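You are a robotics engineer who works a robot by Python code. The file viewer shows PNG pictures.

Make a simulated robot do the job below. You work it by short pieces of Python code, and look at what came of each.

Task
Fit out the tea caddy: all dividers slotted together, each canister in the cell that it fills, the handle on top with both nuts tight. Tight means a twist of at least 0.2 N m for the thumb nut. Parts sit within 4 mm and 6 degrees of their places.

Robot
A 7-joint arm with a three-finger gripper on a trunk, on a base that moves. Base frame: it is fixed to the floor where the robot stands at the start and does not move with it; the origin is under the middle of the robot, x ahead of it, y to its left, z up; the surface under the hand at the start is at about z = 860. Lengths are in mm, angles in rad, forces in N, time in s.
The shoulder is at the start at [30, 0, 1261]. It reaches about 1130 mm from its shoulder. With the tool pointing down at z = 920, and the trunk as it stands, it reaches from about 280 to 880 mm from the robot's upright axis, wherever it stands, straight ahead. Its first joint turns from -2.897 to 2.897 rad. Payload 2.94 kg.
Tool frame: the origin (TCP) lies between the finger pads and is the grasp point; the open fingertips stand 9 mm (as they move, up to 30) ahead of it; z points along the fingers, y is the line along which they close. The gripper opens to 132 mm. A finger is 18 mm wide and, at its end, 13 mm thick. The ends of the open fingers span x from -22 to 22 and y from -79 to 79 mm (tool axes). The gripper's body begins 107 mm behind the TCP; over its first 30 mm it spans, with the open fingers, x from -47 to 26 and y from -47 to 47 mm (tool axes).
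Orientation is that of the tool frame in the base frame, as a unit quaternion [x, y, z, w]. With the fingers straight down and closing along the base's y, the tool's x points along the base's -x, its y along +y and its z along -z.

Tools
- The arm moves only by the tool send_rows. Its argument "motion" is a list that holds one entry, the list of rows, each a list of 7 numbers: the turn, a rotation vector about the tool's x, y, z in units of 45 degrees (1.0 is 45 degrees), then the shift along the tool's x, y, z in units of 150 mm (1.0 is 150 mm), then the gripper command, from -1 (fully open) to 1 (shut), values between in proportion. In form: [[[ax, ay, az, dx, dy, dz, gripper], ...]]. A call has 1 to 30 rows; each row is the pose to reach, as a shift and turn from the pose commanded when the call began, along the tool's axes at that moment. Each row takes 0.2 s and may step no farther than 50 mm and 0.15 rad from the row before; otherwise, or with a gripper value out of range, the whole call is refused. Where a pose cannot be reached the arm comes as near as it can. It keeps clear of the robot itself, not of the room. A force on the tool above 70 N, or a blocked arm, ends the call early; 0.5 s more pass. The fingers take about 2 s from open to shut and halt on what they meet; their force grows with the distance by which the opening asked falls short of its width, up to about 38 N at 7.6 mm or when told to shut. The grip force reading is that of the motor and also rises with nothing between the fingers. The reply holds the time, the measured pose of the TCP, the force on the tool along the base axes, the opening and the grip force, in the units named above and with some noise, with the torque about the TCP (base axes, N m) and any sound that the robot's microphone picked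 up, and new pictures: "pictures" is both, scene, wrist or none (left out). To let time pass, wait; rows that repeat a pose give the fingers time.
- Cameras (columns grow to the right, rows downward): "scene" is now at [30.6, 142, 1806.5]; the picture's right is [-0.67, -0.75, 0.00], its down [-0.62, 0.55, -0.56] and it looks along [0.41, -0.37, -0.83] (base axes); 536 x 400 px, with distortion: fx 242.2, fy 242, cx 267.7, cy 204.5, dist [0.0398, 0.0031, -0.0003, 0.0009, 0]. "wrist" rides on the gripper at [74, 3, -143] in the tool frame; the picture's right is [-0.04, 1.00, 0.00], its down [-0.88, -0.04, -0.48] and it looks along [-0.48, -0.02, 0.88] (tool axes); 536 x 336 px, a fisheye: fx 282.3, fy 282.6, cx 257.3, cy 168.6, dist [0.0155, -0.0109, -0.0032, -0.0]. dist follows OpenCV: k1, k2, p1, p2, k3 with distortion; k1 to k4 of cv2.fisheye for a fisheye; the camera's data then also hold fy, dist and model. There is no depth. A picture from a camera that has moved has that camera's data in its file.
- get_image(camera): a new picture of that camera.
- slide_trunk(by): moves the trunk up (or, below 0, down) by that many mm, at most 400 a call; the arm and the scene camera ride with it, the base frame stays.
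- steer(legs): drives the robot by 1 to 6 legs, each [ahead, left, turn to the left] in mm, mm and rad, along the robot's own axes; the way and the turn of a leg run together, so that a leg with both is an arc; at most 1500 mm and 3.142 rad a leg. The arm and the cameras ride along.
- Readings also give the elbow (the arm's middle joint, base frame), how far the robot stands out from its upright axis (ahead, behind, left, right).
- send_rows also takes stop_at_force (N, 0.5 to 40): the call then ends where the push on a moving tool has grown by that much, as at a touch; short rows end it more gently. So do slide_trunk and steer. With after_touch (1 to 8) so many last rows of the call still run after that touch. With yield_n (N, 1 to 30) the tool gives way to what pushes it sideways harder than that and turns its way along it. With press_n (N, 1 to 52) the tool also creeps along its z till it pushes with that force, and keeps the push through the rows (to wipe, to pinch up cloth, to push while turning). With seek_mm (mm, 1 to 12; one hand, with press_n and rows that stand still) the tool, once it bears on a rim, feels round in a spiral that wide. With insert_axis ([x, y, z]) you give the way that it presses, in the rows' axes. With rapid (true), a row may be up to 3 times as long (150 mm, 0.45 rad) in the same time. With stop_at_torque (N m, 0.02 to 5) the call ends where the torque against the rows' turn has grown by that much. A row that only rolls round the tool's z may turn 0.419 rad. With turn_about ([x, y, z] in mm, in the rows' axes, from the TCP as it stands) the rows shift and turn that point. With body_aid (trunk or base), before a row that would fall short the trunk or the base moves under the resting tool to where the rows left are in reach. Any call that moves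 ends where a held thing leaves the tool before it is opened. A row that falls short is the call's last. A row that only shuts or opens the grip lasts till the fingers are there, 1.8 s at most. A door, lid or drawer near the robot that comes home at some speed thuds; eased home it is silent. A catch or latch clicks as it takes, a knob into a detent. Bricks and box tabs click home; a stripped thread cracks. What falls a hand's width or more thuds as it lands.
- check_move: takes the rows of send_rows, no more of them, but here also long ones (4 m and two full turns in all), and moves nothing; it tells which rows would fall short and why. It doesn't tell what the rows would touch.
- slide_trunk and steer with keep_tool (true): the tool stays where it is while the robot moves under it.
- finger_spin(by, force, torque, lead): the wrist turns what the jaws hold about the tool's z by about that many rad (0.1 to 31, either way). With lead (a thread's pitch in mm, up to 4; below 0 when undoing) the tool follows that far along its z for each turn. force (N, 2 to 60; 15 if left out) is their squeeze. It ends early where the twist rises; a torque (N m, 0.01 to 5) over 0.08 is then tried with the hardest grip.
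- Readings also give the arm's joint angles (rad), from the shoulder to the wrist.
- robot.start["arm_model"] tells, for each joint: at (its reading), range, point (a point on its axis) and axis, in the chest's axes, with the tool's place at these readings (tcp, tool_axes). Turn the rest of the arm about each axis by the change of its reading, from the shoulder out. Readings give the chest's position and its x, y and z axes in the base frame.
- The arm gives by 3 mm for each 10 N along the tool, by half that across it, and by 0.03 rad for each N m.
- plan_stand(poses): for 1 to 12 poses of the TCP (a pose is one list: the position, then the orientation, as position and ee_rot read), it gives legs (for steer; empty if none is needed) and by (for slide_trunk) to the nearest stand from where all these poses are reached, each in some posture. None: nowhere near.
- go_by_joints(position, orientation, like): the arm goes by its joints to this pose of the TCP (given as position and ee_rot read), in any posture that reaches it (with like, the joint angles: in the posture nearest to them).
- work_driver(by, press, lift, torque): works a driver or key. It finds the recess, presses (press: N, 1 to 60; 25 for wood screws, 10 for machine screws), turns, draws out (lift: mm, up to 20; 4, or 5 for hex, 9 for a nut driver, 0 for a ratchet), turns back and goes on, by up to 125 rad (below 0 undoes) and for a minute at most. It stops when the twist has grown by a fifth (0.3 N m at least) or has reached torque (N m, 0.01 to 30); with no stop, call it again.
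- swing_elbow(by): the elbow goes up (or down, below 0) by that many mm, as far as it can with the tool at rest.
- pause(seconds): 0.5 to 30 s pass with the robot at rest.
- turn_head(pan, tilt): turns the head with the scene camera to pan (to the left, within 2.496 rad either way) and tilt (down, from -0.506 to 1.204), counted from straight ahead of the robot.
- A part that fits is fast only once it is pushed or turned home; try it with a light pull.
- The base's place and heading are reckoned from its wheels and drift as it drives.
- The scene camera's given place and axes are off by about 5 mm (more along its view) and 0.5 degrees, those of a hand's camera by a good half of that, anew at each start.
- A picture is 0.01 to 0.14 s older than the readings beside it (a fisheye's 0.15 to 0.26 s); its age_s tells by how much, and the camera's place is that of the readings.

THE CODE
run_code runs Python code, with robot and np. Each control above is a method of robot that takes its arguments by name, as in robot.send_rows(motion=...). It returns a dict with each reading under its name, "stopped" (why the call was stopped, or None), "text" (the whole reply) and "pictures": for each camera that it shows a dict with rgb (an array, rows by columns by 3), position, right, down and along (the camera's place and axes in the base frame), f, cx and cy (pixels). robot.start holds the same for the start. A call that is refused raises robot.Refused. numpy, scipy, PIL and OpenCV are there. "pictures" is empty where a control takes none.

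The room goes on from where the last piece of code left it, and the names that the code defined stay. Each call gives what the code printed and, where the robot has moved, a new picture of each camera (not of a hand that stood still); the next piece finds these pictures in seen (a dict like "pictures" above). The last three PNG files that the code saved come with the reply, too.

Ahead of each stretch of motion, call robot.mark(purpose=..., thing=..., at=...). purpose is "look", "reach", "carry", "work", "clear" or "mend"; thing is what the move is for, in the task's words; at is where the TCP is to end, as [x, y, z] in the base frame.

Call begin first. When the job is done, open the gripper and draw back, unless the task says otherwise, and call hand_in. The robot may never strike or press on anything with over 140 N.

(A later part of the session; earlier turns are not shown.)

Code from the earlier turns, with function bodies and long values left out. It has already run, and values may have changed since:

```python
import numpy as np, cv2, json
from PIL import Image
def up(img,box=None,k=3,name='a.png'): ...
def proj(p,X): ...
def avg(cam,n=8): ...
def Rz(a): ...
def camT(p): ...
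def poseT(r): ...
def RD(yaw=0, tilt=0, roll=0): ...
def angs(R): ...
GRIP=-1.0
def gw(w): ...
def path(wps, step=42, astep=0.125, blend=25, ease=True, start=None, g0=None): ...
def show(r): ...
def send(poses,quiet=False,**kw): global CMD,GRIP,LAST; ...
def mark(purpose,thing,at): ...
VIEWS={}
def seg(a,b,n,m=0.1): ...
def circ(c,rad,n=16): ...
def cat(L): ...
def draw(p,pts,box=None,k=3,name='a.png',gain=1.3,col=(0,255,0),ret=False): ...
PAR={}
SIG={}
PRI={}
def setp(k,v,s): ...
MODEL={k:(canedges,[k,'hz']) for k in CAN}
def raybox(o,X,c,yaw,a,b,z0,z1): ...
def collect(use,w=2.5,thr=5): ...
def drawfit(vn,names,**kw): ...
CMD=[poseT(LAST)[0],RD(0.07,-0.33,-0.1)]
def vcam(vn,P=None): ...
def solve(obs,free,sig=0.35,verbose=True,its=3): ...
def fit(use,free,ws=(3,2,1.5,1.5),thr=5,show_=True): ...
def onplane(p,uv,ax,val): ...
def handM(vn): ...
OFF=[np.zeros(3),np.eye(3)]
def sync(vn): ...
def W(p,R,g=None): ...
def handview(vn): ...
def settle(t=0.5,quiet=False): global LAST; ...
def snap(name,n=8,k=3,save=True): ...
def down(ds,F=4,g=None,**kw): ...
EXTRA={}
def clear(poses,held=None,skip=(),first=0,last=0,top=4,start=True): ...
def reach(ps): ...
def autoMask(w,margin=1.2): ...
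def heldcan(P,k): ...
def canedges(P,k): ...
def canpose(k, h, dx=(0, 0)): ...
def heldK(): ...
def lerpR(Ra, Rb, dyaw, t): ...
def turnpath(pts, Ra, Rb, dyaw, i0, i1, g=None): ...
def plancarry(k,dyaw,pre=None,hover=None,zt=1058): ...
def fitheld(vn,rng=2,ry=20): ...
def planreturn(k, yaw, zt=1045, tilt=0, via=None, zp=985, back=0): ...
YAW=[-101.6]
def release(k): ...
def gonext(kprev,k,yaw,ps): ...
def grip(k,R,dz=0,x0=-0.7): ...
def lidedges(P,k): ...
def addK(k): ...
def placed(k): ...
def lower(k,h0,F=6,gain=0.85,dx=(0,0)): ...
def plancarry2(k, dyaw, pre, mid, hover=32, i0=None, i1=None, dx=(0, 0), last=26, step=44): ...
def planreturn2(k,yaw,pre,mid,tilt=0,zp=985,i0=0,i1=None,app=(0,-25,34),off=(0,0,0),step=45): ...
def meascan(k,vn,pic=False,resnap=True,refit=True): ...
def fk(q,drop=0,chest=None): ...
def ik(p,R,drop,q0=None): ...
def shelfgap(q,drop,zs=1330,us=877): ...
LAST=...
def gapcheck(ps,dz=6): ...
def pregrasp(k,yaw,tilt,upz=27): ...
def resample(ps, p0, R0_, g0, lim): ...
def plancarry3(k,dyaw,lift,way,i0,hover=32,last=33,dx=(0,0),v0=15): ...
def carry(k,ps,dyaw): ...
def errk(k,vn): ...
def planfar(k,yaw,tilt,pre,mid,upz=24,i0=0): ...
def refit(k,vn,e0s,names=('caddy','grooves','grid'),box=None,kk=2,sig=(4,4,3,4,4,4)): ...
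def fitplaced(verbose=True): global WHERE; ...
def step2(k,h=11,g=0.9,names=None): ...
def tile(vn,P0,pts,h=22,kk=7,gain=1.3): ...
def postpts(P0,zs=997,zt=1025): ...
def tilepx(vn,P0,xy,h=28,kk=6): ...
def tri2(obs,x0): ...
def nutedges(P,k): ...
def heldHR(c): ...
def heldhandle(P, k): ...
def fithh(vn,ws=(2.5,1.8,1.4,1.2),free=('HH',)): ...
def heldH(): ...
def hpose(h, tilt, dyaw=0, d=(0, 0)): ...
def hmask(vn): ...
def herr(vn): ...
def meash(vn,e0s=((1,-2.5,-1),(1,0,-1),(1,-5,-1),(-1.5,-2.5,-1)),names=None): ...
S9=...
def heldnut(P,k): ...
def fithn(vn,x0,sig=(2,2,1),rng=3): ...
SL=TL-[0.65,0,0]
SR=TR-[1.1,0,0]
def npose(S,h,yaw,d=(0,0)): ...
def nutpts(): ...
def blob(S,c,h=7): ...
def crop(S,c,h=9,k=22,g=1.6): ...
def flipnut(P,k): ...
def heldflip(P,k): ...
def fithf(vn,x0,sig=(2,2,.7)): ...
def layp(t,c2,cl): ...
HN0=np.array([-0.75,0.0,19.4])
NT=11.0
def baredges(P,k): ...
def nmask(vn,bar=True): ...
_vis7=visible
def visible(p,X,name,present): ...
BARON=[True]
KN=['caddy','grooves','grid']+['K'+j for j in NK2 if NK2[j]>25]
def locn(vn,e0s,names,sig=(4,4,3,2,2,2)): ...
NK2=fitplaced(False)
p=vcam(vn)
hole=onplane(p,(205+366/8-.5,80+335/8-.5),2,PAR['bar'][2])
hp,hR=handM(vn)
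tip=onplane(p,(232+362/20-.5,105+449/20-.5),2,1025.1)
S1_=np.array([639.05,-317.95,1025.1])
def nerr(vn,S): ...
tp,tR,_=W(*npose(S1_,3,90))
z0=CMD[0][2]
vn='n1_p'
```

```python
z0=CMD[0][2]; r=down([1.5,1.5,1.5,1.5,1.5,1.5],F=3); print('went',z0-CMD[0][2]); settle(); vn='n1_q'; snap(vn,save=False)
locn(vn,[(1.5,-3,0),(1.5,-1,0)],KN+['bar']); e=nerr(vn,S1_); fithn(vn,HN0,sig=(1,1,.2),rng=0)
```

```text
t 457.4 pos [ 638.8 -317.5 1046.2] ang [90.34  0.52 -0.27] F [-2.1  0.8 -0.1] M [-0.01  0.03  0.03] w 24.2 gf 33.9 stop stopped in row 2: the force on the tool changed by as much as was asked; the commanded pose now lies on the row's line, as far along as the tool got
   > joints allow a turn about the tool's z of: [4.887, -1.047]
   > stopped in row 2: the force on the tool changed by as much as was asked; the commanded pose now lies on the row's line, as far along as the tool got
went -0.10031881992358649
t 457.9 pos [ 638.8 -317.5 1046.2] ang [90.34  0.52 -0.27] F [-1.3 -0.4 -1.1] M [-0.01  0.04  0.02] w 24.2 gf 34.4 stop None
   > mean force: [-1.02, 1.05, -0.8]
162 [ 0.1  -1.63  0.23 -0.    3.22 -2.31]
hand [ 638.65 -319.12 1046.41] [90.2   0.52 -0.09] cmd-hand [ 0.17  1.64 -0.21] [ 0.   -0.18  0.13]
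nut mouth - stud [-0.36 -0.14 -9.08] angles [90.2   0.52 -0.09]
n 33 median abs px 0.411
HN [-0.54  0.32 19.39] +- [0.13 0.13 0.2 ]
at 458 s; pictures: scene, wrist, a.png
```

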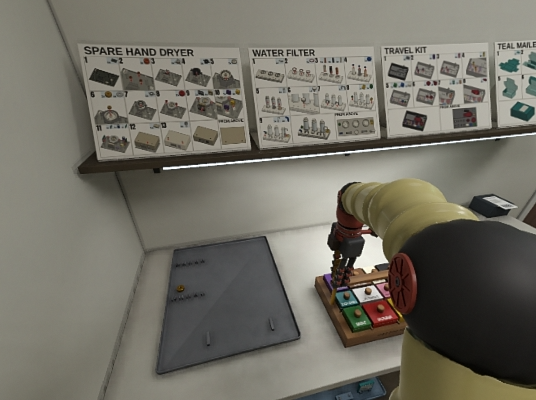

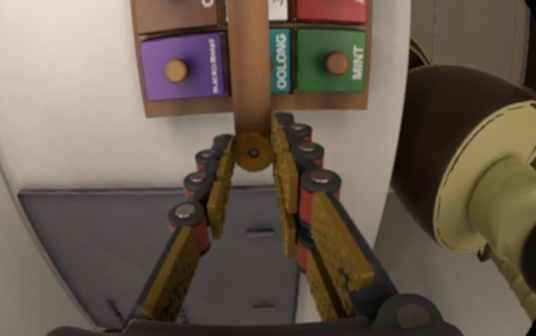

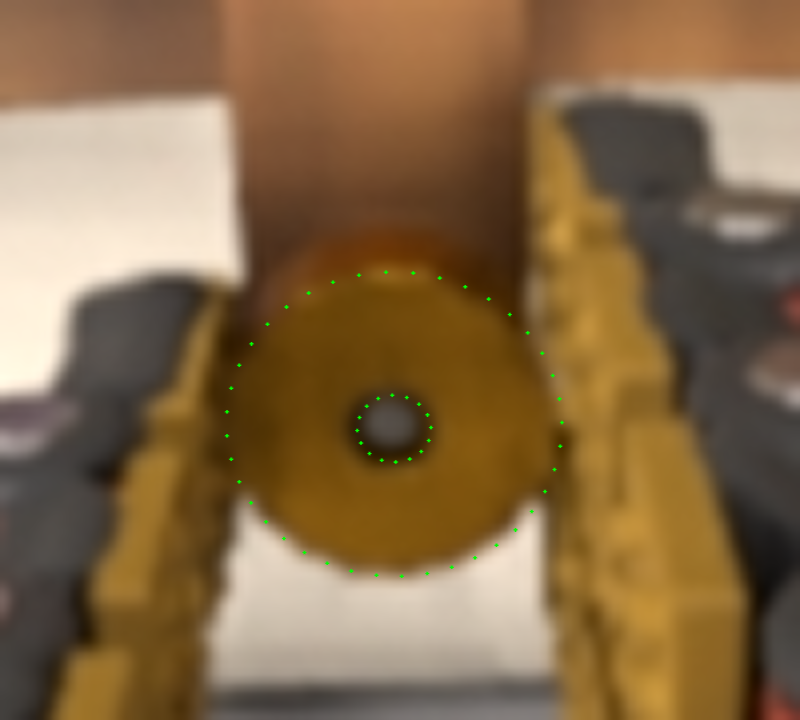

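```python
mark('work','thumb nut',poseT(LAST)[0]+[0,0,-7]); LAST=robot.finger_spin(by=18.85,force=15,torque=0.35,lead=1.0); print(LAST['text']); CMD=list(poseT(LAST)); GRIP=gw(LAST['gripper_width']); show(LAST)
vn='n1_r'; snap(vn,k=2); fithn(vn,HN0,sig=(2,2,2),rng=2)
```

```text
clock: 516.2
position: [555.4, -445.5, 1043.3]
ee_rot: [0.774, 0.633, 0.0, 0.007]
ft_force: [-0.4, -0.2, 1.4]
mean force: [-0.08, 0.3, -0.27]
ft_torque: [0.0, 0.02, 0.0]
gripper_width: 37.3
grasp_force: 0.0
joint angles: [0.588, -0.099, 0.421, 1.714, -0.002, 1.091, 1.187]
elbow: [225.8, -226.7, 1462.3]
trunk travel left (down, up): [-103.0, 437.0]
robot x, y, heading: [123.1, -181.7, 0.006]
stands out: [491.0, 302.0, 271.0, 325.0]
chest position: [125.0, -180.5, 1037.5]
chest axes: [[1.0, 0.0045, -0.0029], [-0.0045, 1.0, 0.0007], [0.0029, -0.0007, 1.0]]
head pan, tilt: [-0.452, 0.55]
fingers rolled: 18.85
strokes: 7
t 516.2 pos [ 637.9 -316.4 1043.3] ang [-89.09   0.51   0.62] F [-0.3 -0.3  1.4] M [-0.    0.02  0.  ] w 37.3 gf 0.0 stop None
   > mean force: [-0.08, 0.3, -0.27]
   > fingers rolled: 18.85
   > strokes: 7
n 43 median abs px 0.141
HN [-0.38 -0.17 20.21] +- [0.28 0.07 0.6 ]
at 516 s; pictures: scene, wrist, w.png, a.png
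```

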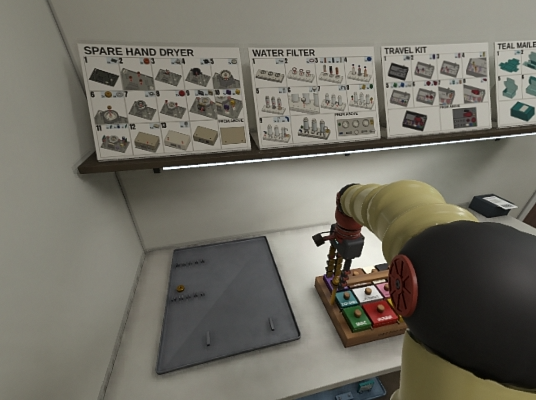

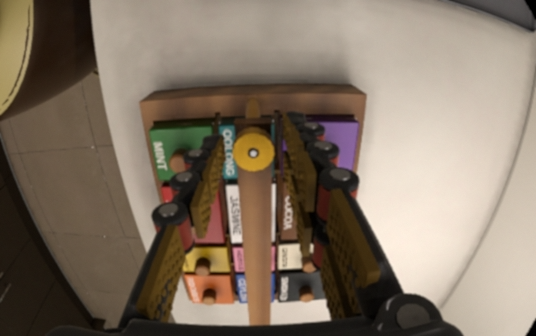

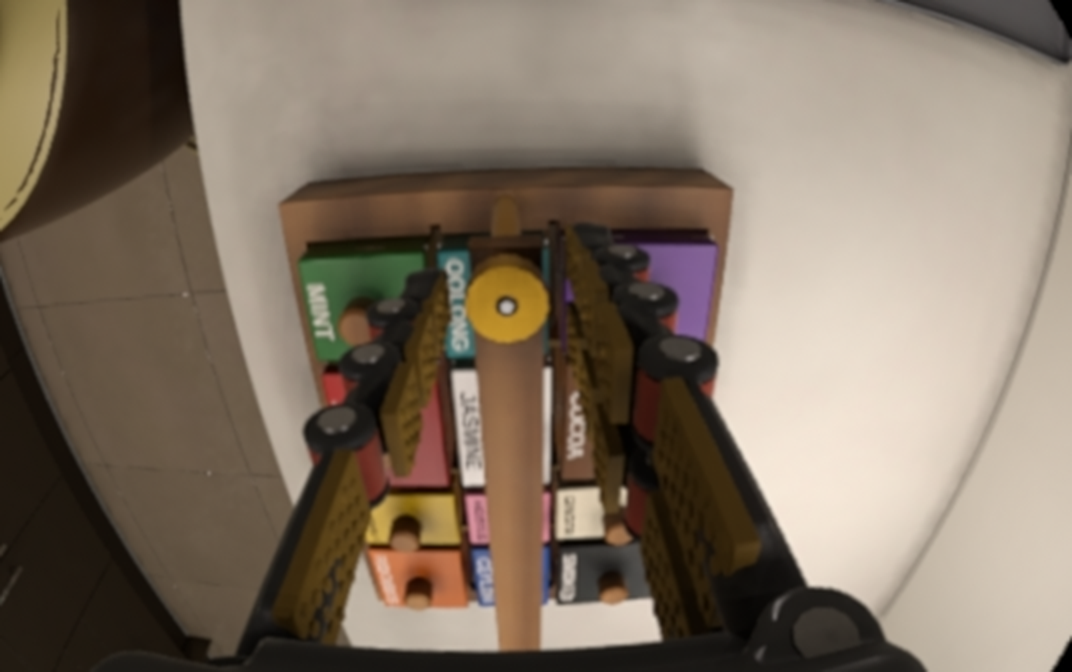

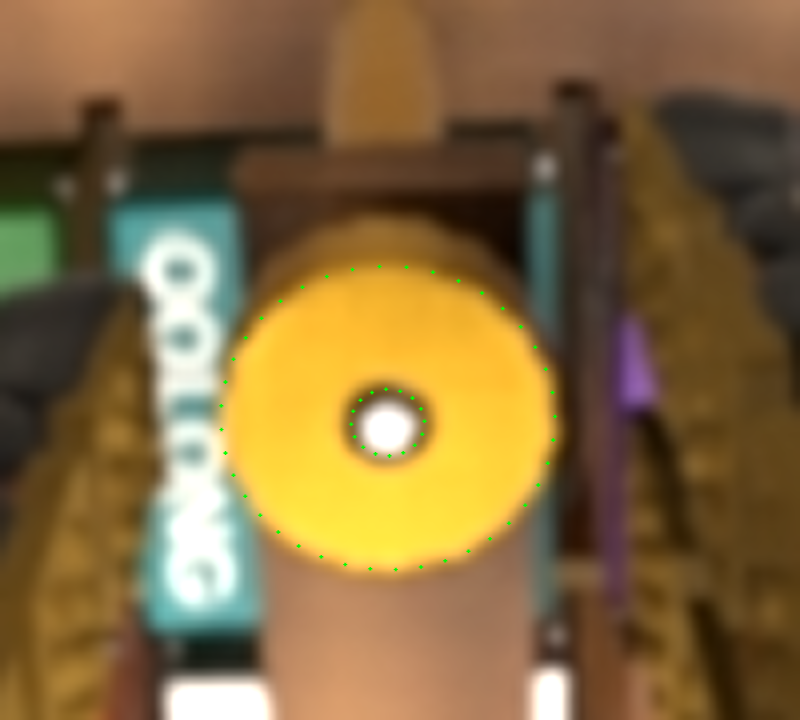

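```python
LAST=robot.finger_spin(by=31,force=15,torque=0.35,lead=1.0); CMD=list(poseT(LAST)); GRIP=gw(LAST['gripper_width']); show(LAST); print(LAST['text'])
vn='n1_s'; snap(vn,k=2); fithn(vn,[-0.4,0,20.2],sig=(2,2,2),rng=2)
```

```text
t 559.5 pos [ 638.1 -316.4 1041.9] ang [-143.99    0.43    0.38] F [-0.2 -0.2  0.2] M [-0.    0.02  0.04] w 37.3 gf 0.1 stop the twist at the wrist rose to the torque asked for
   > mean force: [-0.25, 0.54, -0.69]
   > fingers rolled: 7.103
   > strokes: 5
   > stopped: the twist at the wrist rose to the torque asked for
clock: 559.5
position: [555.6, -445.6, 1041.9]
ee_rot: [0.979, 0.205, -0.003, 0.004]
ft_force: [-0.2, -0.2, 0.2]
mean force: [-0.25, 0.54, -0.69]
ft_torque: [0.0, 0.02, 0.04]
gripper_width: 37.3
grasp_force: 0.1
joint angles: [0.583, -0.091, 0.417, 1.705, -0.007, 1.105, 2.152]
elbow: [227.7, -232.7, 1462.4]
trunk travel left (down, up): [-103.0, 437.0]
robot x, y, heading: [123.1, -181.7, 0.006]
stands out: [526.0, 302.0, 271.0, 325.0]
chest position: [125.0, -180.5, 1037.5]
chest axes: [[1.0, 0.0045, -0.0029], [-0.0045, 1.0, 0.0007], [0.0029, -0.0007, 1.0]]
head pan, tilt: [-0.452, 0.55]
fingers rolled: 7.103
strokes: 5
stopped: the twist at the wrist rose to the torque asked for
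n 52 median abs px 0.138
HN [-0.89  0.29 19.87] +- [0.27 0.07 0.57]
at 560 s; pictures: scene, wrist, w.png, a.png
```

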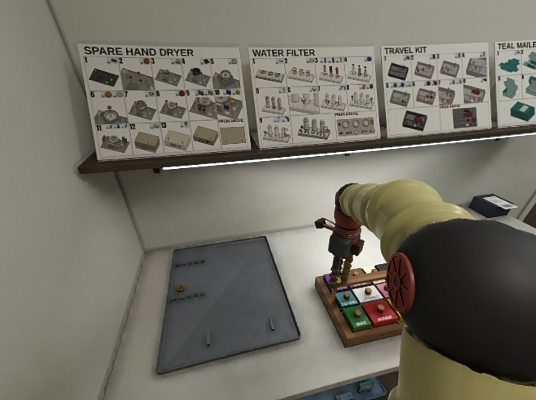

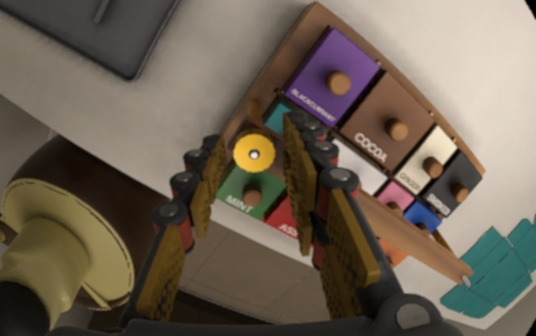

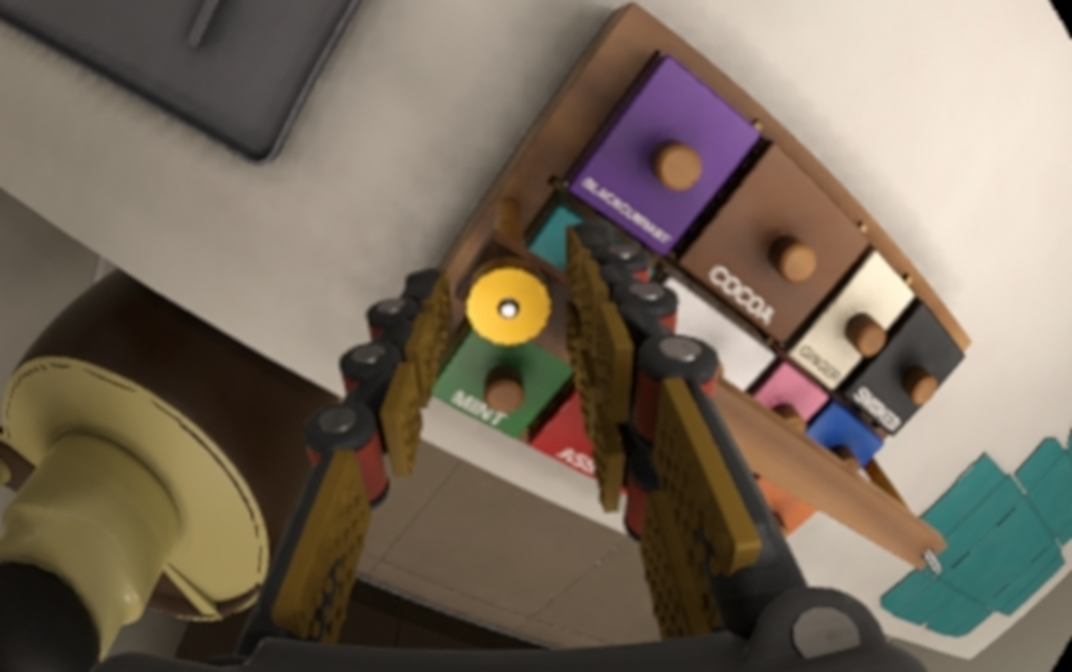

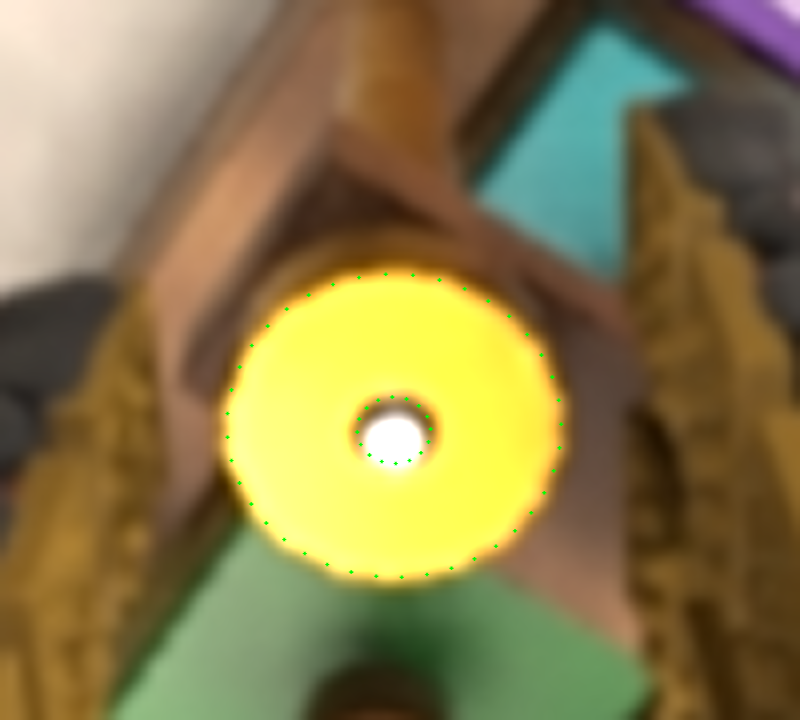

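```python
def topnut(P,k):
    c=P[k]; return cat([circ(c[:3],12.9,36)])
MODEL['T1']=(topnut,['T1']); _vis8=visible
def visible(p,X,name,present):
    if name in('T1','T2'): return np.ones(len(X),bool)
    return _vis8(p,X,name,present)
for v in('n1_r','n1_s'): locn(v,[(1.5,-2,0),(1.5,-4,0),(-0.5,-2,0),(3,-2,0)],KN,sig=(4,4,3,3,3,3))
SIG['bar'][:]=[1.5,.3,3,2]; fit({'n1_r':['bar'],'n1_s':['bar'],'n1_o':['bar'],'n1_q':['bar']},['bar'],ws=(2.5,1.8,1.3),thr=3)
VIEWS['n1_s']['mask']=autoMask(37.3,0.5); setp('T1',[639,-318,1022.7],[2,2,3]); fit({'n1_s':['T1']},['T1'],ws=(2.5,1.8,1.3),thr=3)
u,yaw,z,v0=PAR['bar']; tx=PAR['T1']
def barpts(z): return np.vstack([seg([u+s_*12.1,v0+167,z],[u+s_*12.1,v0+135,z],8,0)[0] for s_ in(-1,1)]+[seg([u-12,v0+167,z],[u+12,v0+167,z],7,0)[0]])
A=[draw(vcam(v),np.vstack([barpts(z),barpts(z-12)[-7:],circ([tx[0],tx[1],tx[2]+dz],12.9,20)[0],circ([tx[0],tx[1],tx[2]+dz-10],12.9,20)[0]]),box=(215,105,295,185),k=9,gain=1.5,ret=True) for v,dz in(('n1_r',1.1),('n1_s',0))]
Image.fromarray(np.hstack(A)).save('a.png'); print('nut top over handle top %.1f'%(tx[2]-z))
p=vcam('n1_s'); draw(p,np.vstack([circ([SR[0],SR[1],z],3,8)[0],circ([SR[0],SR[1],1025.1],3,8)[0]]),box=(440,255,490,300),k=14,name='w.png')
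```

```text
144 [ 3.01  0.56 -0.71 -7.63  4.2  -1.06]
hand [ 640.21 -316.84 1043.17] [-89.15   0.94   0.37] cmd-hand [-2.14  0.43 -1.27] [  0.47  -0.24 -54.84]
184 [ 1.4  -0.39  2.19 -2.66  1.42 -2.05]
hand [ 639.19 -317.04 1044.28] [-144.11    0.59    0.45] cmd-hand [-1.12  0.63 -2.38] [ 0.15 -0.08  0.12]
n 205 median abs px 0.321
bar [ 638.67   -0.11 1012.19 -469.55] +- [0.06 0.03 0.21 0.11]
n 36 median abs px 0.086
T1 [ 638.5  -318.09 1024.39] +- [0.25 0.17 0.61]
nut top over handle top 12.2
at 560 s; pictures: a.png, w.png
```

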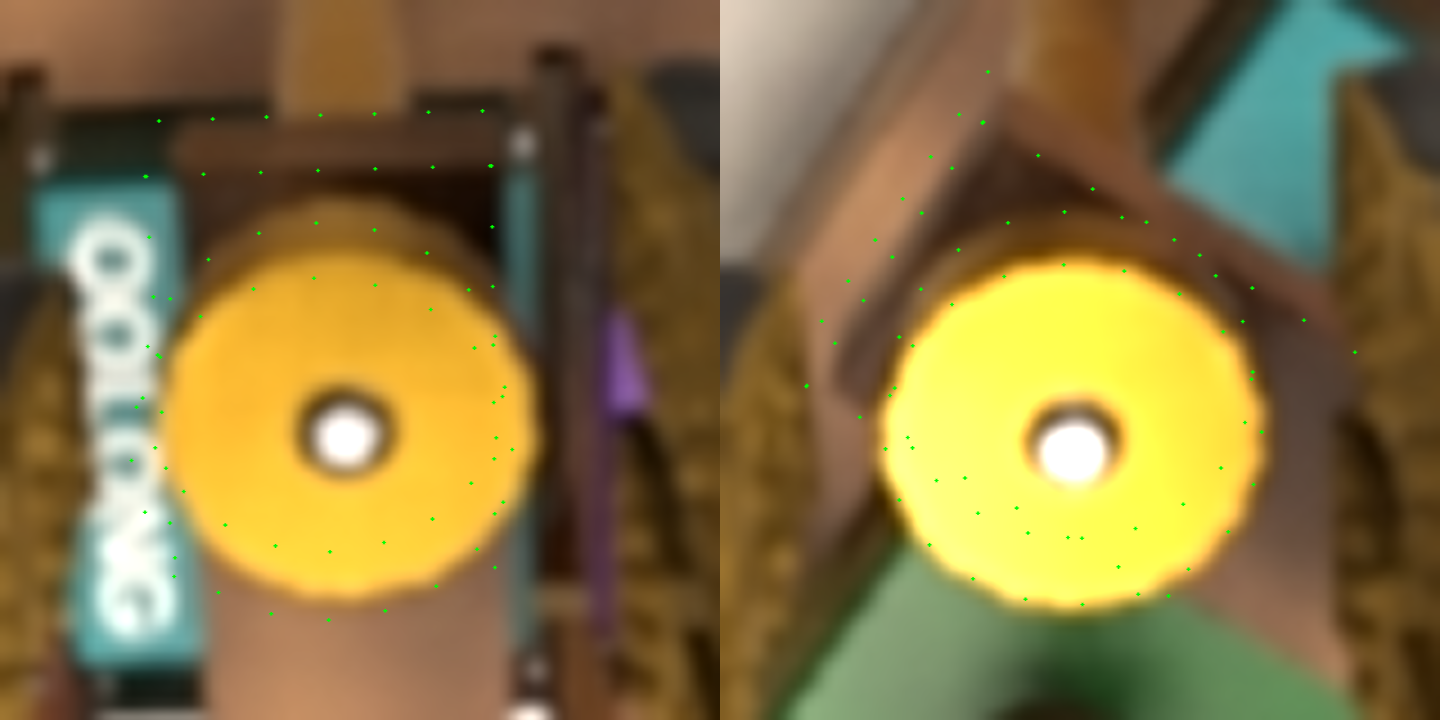

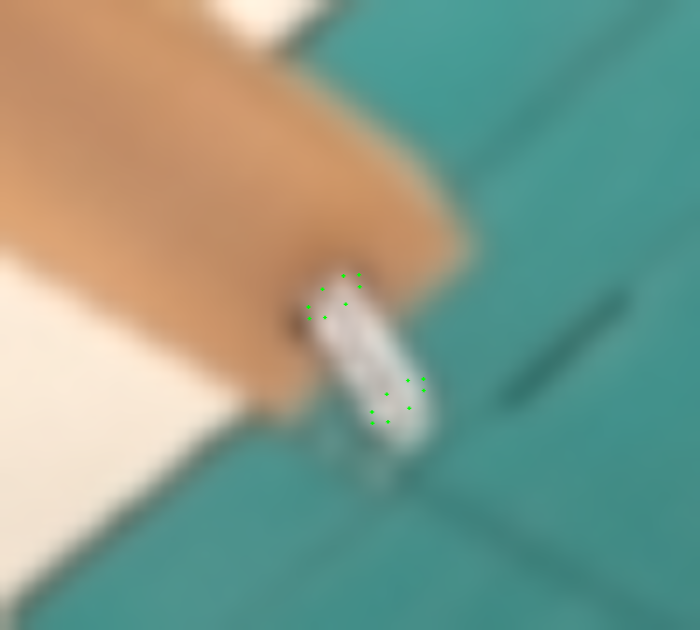

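```python
NT=13.0; EXTRA['nut L']=(639,-318,0,26,26,1009,1025); YAW[0]=angs(CMD[1])[0]; OFF[0]=np.array([-1.,0.6,-0.5]); OFF[1]=np.eye(3)
pc=CMD[0].copy(); Ra=CMD[1].copy(); tp=np.r_[PAR['N2'],926]+[-2,-2,-1.5]
pts=[pc+[0,0,28],pc+[12,22,44],[740,-130,1040],[825,110,965],tp+[-3,-12,16],tp]
wp=turnpath(pts,Ra,RD(0),-YAW[0],0,4); wp=[(p,R,gw(38)) for p,R,g in wp]
ps=path(wp,step=45,astep=0.138,blend=16,g0=gw(38)); d=clear(ps,first=1,top=6); gapcheck(ps[::3],1)
if d>8 and reach(ps):
    mark('reach','thumb nut',[*PAR['N2'],893]); send(ps); YAW[0]=0; settle(quiet=True); vn='n2_a'; snap(vn,k=2); fithn(vn,[0,0,52],sig=(4,4,1.5),rng=6)
    S13=camT(avg('scene',8)); up(np.hstack([S13['rgb'][240:360,300:460],S9['rgb'][240:360,300:460]]),None,5,'s.png')
```

```text
rows 21 closest: [((17.5, 1), ('hand', 'nut L')), ((18.4, 1), ('hand', 'post L')), ((21.5, 20), ('hand', 'rack near')), ((21.6, 20), ('hand', 'N2')), ((33.0, 1), ('hand', 'handle')), ((34.2, 20), ('hand', 'table'))]
shelf gap, q4, err: [(178, np.float64(1.54), np.float64(0.0)), (141, np.float64(1.49), np.float64(0.0)), (100, np.float64(1.45), np.float64(0.0)), (69, np.float64(1.38), np.float64(0.0)), (53, np.float64(1.3), np.float64(0.0)), (48, np.float64(1.18), np.float64(0.0)), (61, np.float64(1.02), np.float64(0.0))]
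every row is in reach
t 564.8 pos [847.2 184.7 925.6] ang [ 0.18 -0.13  0.1 ] F [ 1.5 -0.1 -0.6] M [-0.   -0.04  0.01] w 37.3 gf 0.0 stop None
   > joints allow a turn about the tool's z of: [2.443, -3.316]
n 53 median abs px 0.244
HN [-0.78 -0.25 50.79] +- [0.33 0.08 0.81]
at 565 s; pictures: scene, wrist, w.png, a.png, s.png
```

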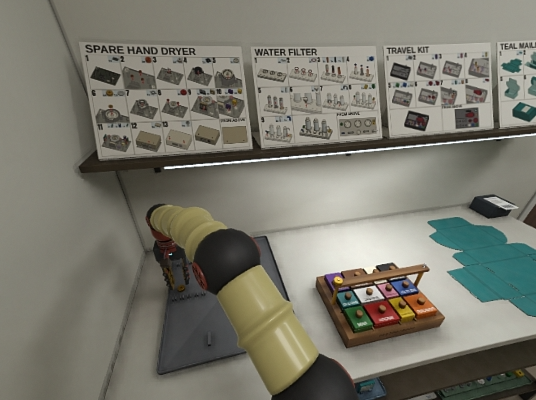

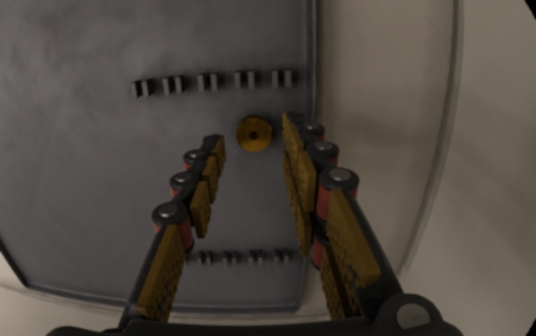

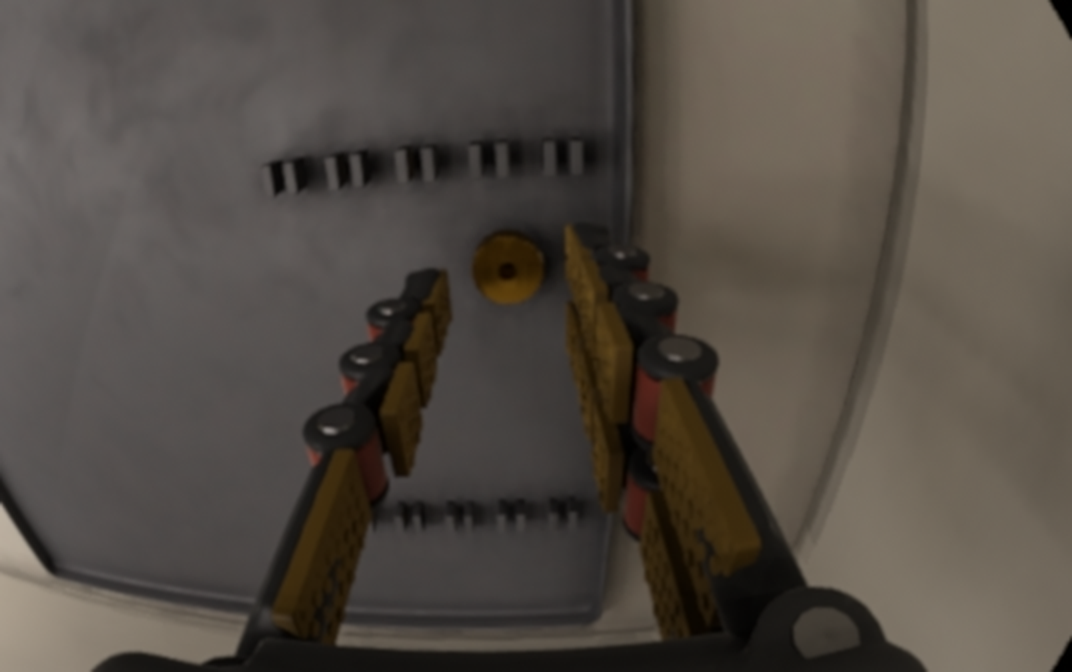

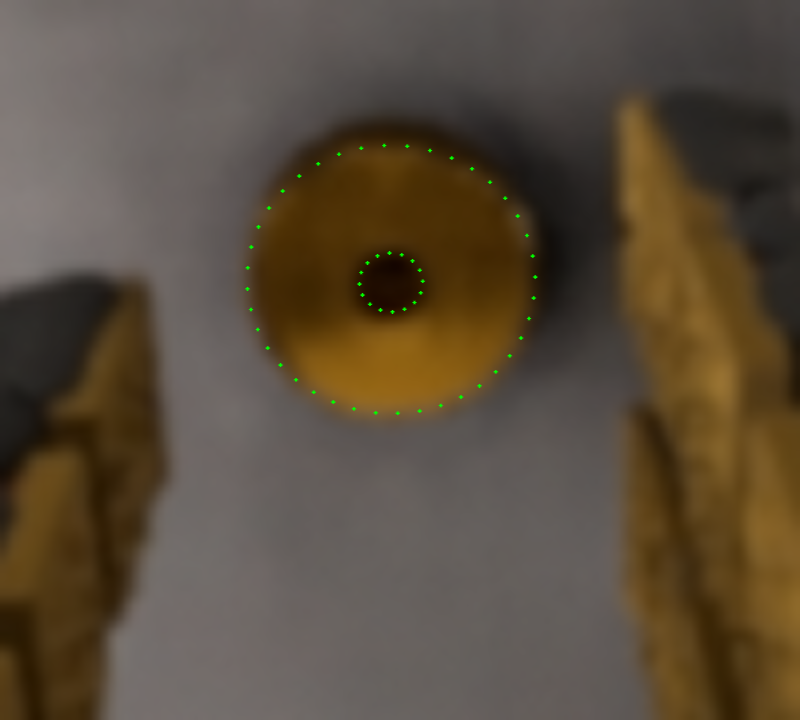

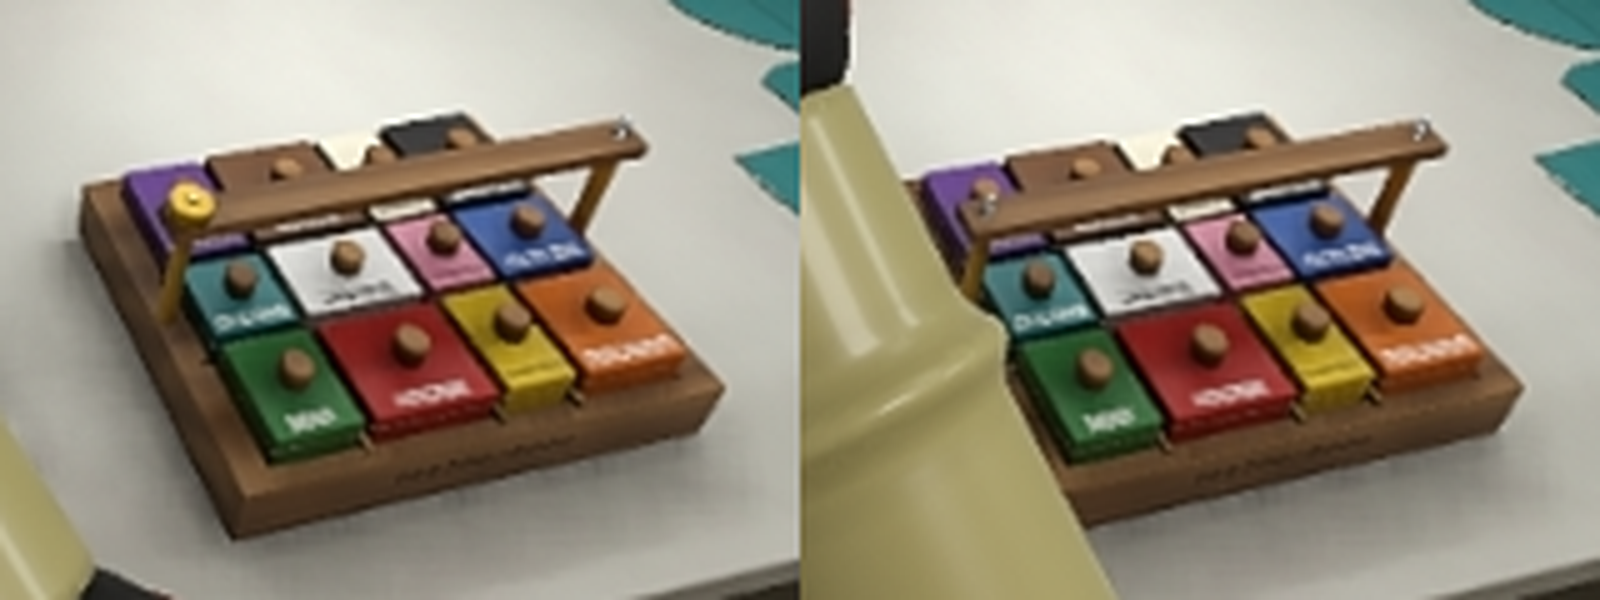

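```python
hn=PAR['HN'].copy(); R=CMD[1]; g=CMD[0]+R@(hn-[-0.6,0.1,19.3]); print(g)
send([(g+[0,0,18],R,gw(34)),(g+[0,0,7],R,gw(34)),(g+[0,0,1.5],R,gw(34)),(g,R,gw(34)),(g,R,gw(34))]); snap('n2_b',save=False); fithn('n2_b',[0,0,19.5])
```

```text
[848.63309305 182.21457738 893.01254162]
t 566.7 pos [848.8 184.2 894.8] ang [ 0.18 -0.13  0.1 ] F [-0.1  0.6 -0.6] M [ 0.01 -0.02  0.01] w 33.9 gf 0.1 stop None
   > joints allow a turn about the tool's z of: [2.443, -3.316]
n 50 median abs px 0.176
HN [-0.19  0.68 17.91] +- [0.26 0.07 0.54]
at 567 s; pictures: scene, wrist, a.png
```

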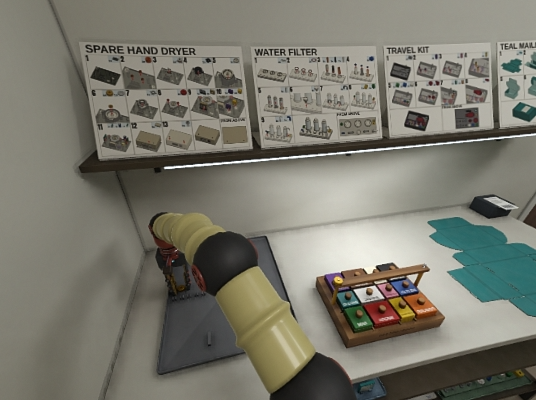

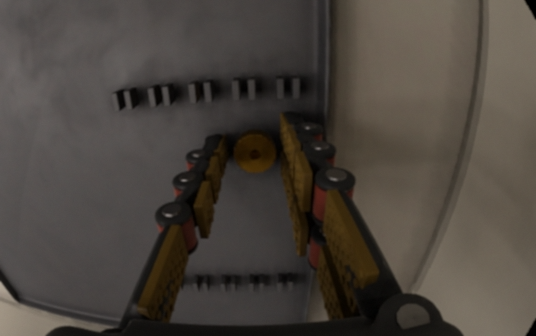

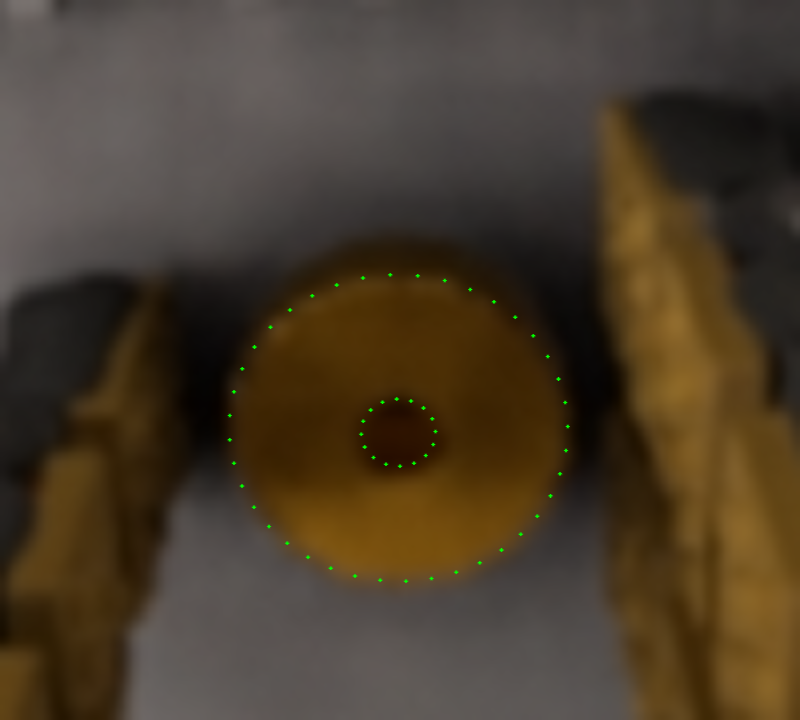

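```python
mark('reach','thumb nut',CMD[0]-OFF[0])
r=send([(CMD[0],CMD[1],gw(14))])
print(r['gripper_width'])
p0,R0=CMD[0].copy(),CMD[1]
if 22<r['gripper_width']<27:
    mark('carry','thumb nut',SR+[0,0,20])
    r=send([(p0+[0,0,7],R0,GRIP),(p0+[-2,0,20],R0,GRIP),(p0+[-8,-2,38],R0,GRIP)])
    p=snap('n2h'); fithn('n2h',[-0.5,0.2,19.5],sig=(2,2,.7)); print(PAR['HN'])
```

```text
t 567.9 pos [848.5 184.5 894.8] ang [ 0.07  0.37 -0.19] F [-0.4 -0.7 -0.9] M [-0.04  0.02 -0.01] w 24.0 gf 34.7 stop None
   > mean force: [0.07, -0.24, -0.01]
   > joints allow a turn about the tool's z of: [2.443, -3.316]
24.0
t 569.0 pos [841.8 183.  932. ] ang [-0.05 -0.   -0.  ] F [0.5 0.1 0.1] M [0.03 0.01 0.  ] w 24.0 gf 34.6 stop None
   > joints allow a turn about the tool's z of: [2.443, -3.316]
n 27 median abs px 0.175
HN [-0.3  -0.06 18.97] +- [0.28 0.13 0.56]
[-0.29705841 -0.06344119 18.96783434]
at 569 s; pictures: scene, wrist, w.png, a.png
```

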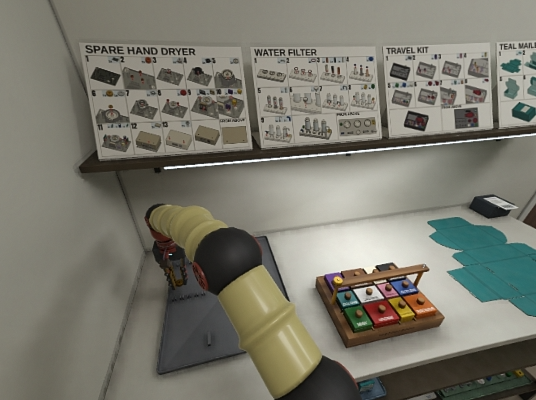

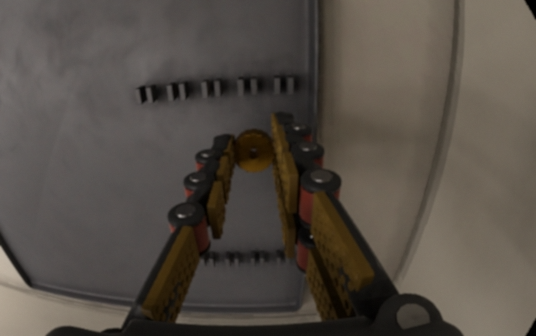

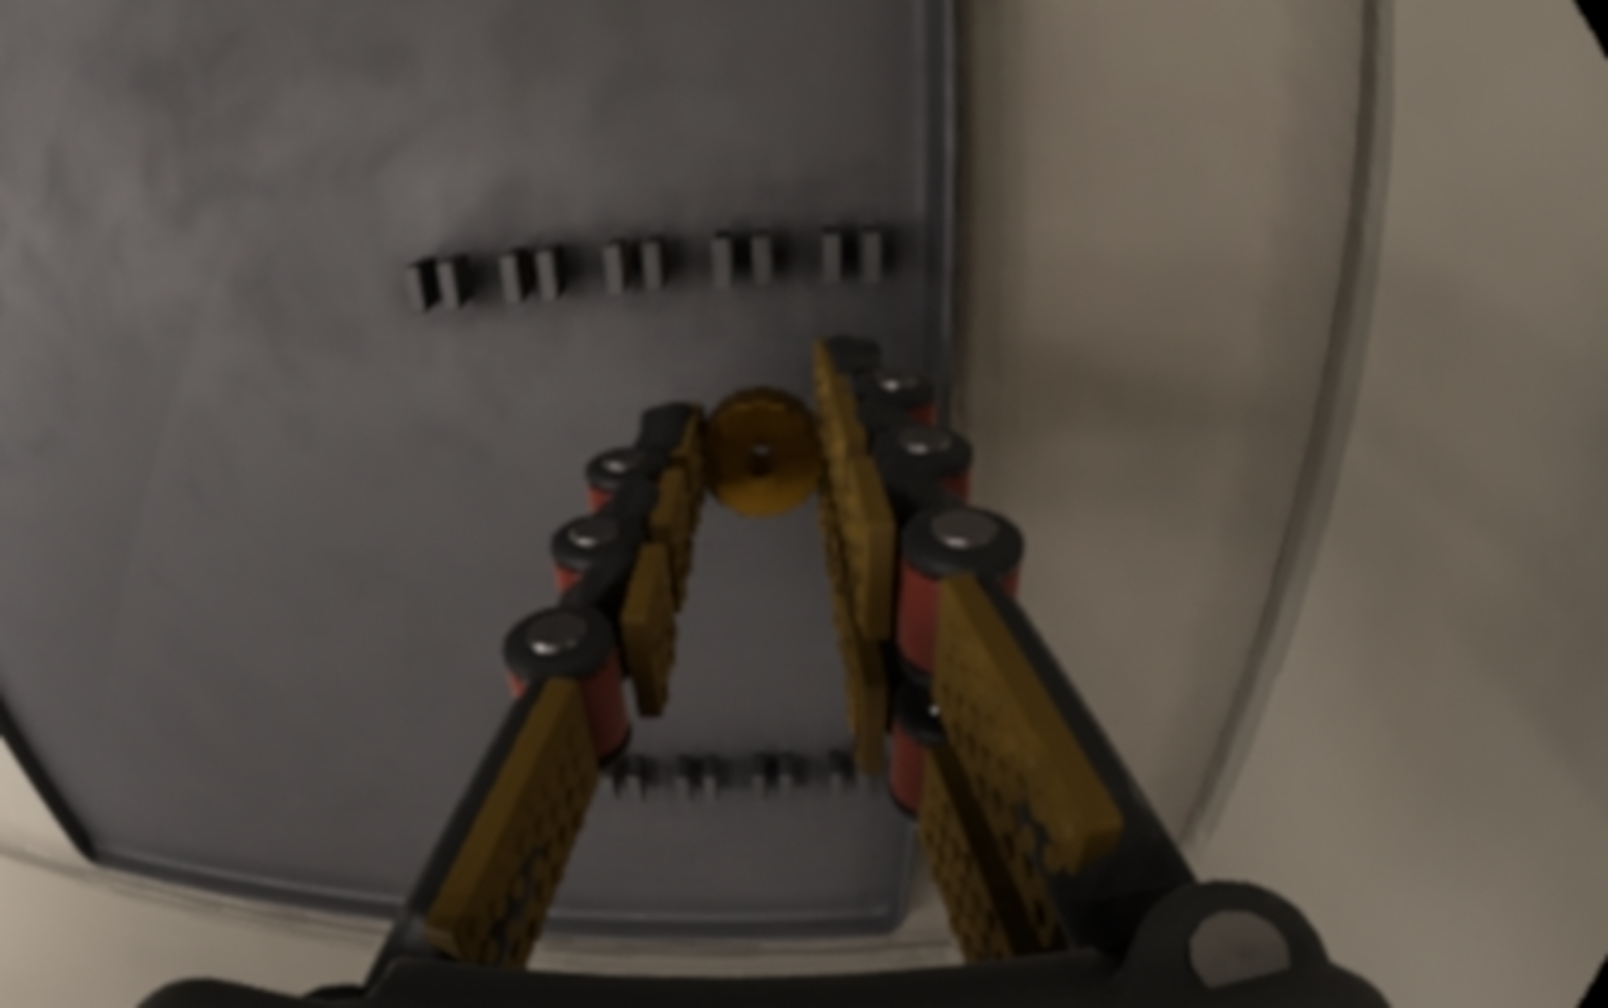

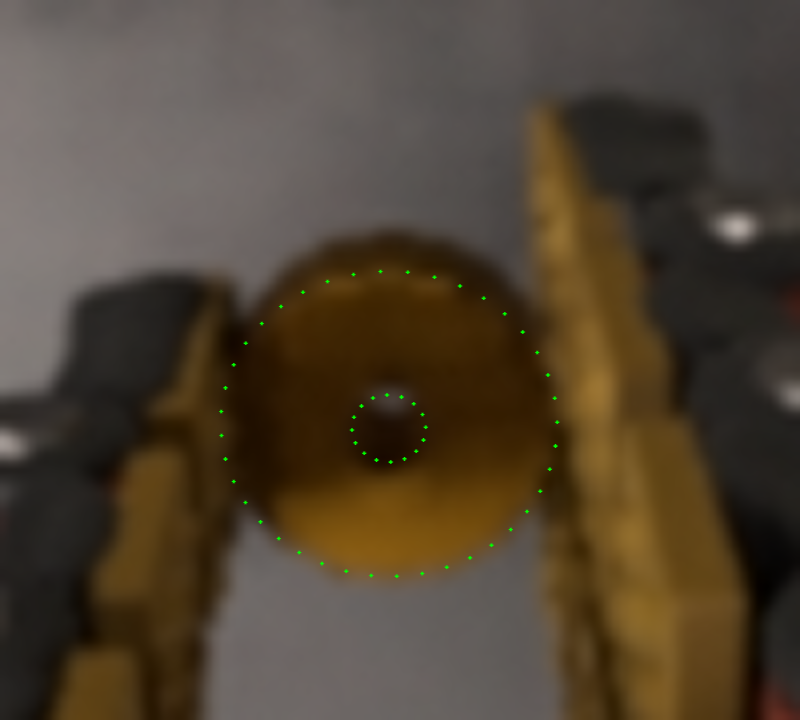

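```python
HN0=np.array([-0.45,0.0,19.2])
EXTRA.pop('N2',None)
PAR['bar'][:]=[638.83,-0.05,1009.3,-472]; PRI['bar'][:]=PAR['bar']
OFFold=[OFF[0].copy(),OFF[1].copy()]
OFF[0]=np.array([2,2.3,-1.]); OFF[1]=np.eye(3)
pe,Re,_=W(*npose(SR,30,90))
print(pe)
p0,R0=CMD[0].copy(),CMD[1]
pts=[p0,[770,150,1020],[700,-100,1110],[660,-330,1122],[645,-560,1118],pe+[0,0,12],pe]
wps=turnpath(pts,R0,Re,90,1,4)[1:]
ps=path(wps,step=34,blend=30)
ps=resample(ps,p0,R0,GRIP,lambda x,s: min(32,14+s*0.25, 8+0.45*np.linalg.norm(x-pe)))
print(len(ps)); clear(ps,nutpts()); reach(ps); gapcheck(ps[::3])
for q in ps: print(q[0].round(0),angs(q[1]).round(0))
```

```text
[ 640.75810691 -624.01109917 1086.3       ]
32
rows 32 closest: [((27.9, 0), ('held', 'rack near')), ((29.1, 31), ('held', 'post R')), ((30.4, 0), ('hand', 'rack near')), ((32.3, 31), ('hand', 'post R'))]
every row is in reach
shelf gap, q4, err: [(73, np.float64(1.02), np.float64(0.0)), (53, np.float64(1.13), np.float64(0.0)), (68, np.float64(1.26), np.float64(0.0)), (90, np.float64(1.35), np.float64(0.0)), (114, np.float64(1.4), np.float64(0.0)), (131, np.float64(1.43), np.float64(0.0)), (148, np.float64(1.42), np.float64(0.0)), (160, np.float64(1.37), np.float64(0.0)), (166, np.float64(1.27), np.float64(0.0)), (172, np.float64(1.14), np.float64(0.0)), (176, np.float64(1.05), np.float64(0.0))]
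[831. 176. 943.] [ 0. -0.  0.]
[819. 171. 958.] [ 0. -0.  0.]
[803. 164. 978.] [ 0. -0.  0.]
[ 785.  155. 1001.] [ 0. -0.  0.]
[ 770.  138. 1021.] [ 1. -0.  0.]
[ 759.  112. 1034.] [ 5. -0.  0.]
[ 751.   83. 1044.] [ 9. -0.  0.]
[ 743.   54. 1055.] [13. -0.  0.]
[ 735.   25. 1065.] [17. -0.  0.]
[ 727.   -3. 1075.] [21. -0.  0.]
[ 719.  -32. 1086.] [24. -0.  0.]
[ 711.  -61. 1096.] [28. -0.  0.]
[ 703.  -90. 1105.] [32. -0.  0.]
[ 697. -121. 1110.] [36. -0.  0.]
[ 691. -152. 1113.] [40. -0.  0.]
[ 686. -183. 1114.] [44. -0.  0.]
[ 680. -214. 1116.] [48. -0.  0.]
[ 675. -245. 1118.] [51. -0.  0.]
[ 669. -276. 1119.] [55. -0.  0.]
[ 664. -307. 1121.] [59. -0.  0.]
[ 660. -338. 1121.] [63. -0.  0.]
[ 657. -370. 1121.] [67. -0.  0.]
[ 655. -401. 1121.] [71. -0.  0.]
[ 653. -433. 1120.] [74. -0.  0.]
[ 651. -464. 1120.] [78. -0.  0.]
[ 649. -496. 1119.] [82. -0.  0.]
[ 647. -527. 1118.] [86. -0.  0.]
[ 645. -559. 1115.] [89. -0.  0.]
[ 643. -588. 1109.] [90. -0.  0.]
[ 642. -609. 1101.] [90. -0.  0.]
[ 641. -621. 1095.] [90. -0.  0.]
[ 641. -624. 1086.] [90. -0.  0.]
at 569 s; pictures: scene, wrist
```

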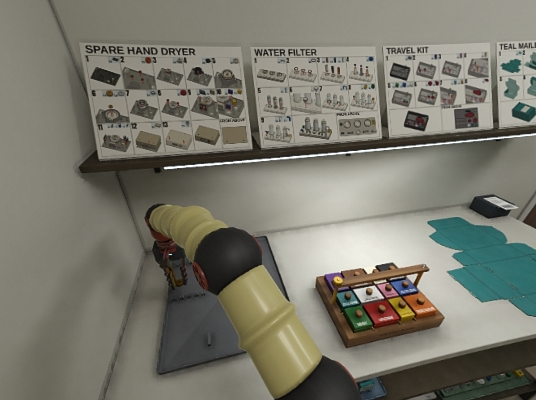

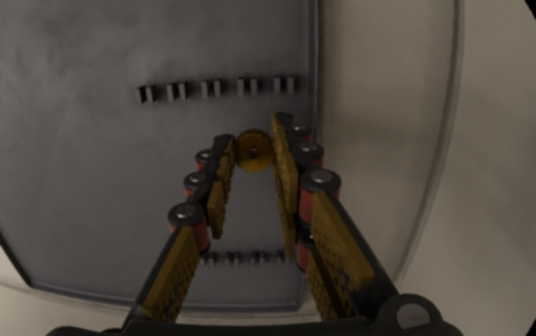

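```python
ps=path(wps,step=34,blend=30)
ps=resample(ps,p0,R0,GRIP,lambda x,s: min(35,14+s*0.25, 8+0.45*np.linalg.norm(x-pe)))
print(len(ps))
if len(ps)<=30 and clear(ps,nutpts())>20:
    mark('carry','thumb nut',SR+[0,0,21])
    r=send(ps); settle(); p=snap('nr1')
    locn('nr1',[(2,-2,-1),(0,0,0),(3,0,-1),(1,-4,-1)],KN)
    nerr('nr1',SR); drawfit('nr1',KN+['bar'],k=3)
```

```text
31
at 569 s; pictures: none, as the robot has not moved
```

```python
ps=path(wps,step=36,blend=30)
ps=resample(ps,p0,R0,GRIP,lambda x,s: min(36.5,14+s*0.25, 8+0.5*np.linalg.norm(x-pe)))
print(len(ps))
if len(ps)<=30 and clear(ps,nutpts())>20:
    mark('carry','thumb nut',SR+[0,0,21])
    r=send(ps); settle(); p=snap('nr1')
    locn('nr1',[(2,-2,-1),(0,0,0),(3,0,-1),(1,-4,-1)],KN)
    nerr('nr1',SR); drawfit('nr1',KN+['bar'],k=3)
```

```text
30
rows 30 closest: [((27.9, 0), ('held', 'rack near')), ((29.1, 29), ('held', 'post R')), ((30.4, 0), ('hand', 'rack near')), ((32.3, 29), ('hand', 'post R'))]
t 575.5 pos [ 642.8 -624.1 1088. ] ang [90.01 -0.05 -0.25] F [-0.2 -0.4 -0.2] M [0.02 0.   0.01] w 24.0 gf 34.6 stop None
   > joints allow a turn about the tool's z of: [5.411, -0.524]
t 576.0 pos [ 642.6 -624.9 1086.9] ang [90.01 -0.05 -0.25] F [-0.3 -1.   0.1] M [-0.04  0.   -0.01] w 24.0 gf 34.9 stop None
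   > mean force: [0.18, -0.25, -0.5]
123 [-1.25 -3.07  0.38 -1.74 -0.77 -1.49]
hand [ 641.54 -628.21 1087.16] [89.93 -0.15 -0.29] cmd-hand [-0.78  4.2  -0.86] [0.15 0.29 0.07]
nut mouth - stud [ 2.95 -1.98 29.86] angles [89.93 -0.15 -0.29]
at 576 s; pictures: scene, wrist, w.png, a.png
```

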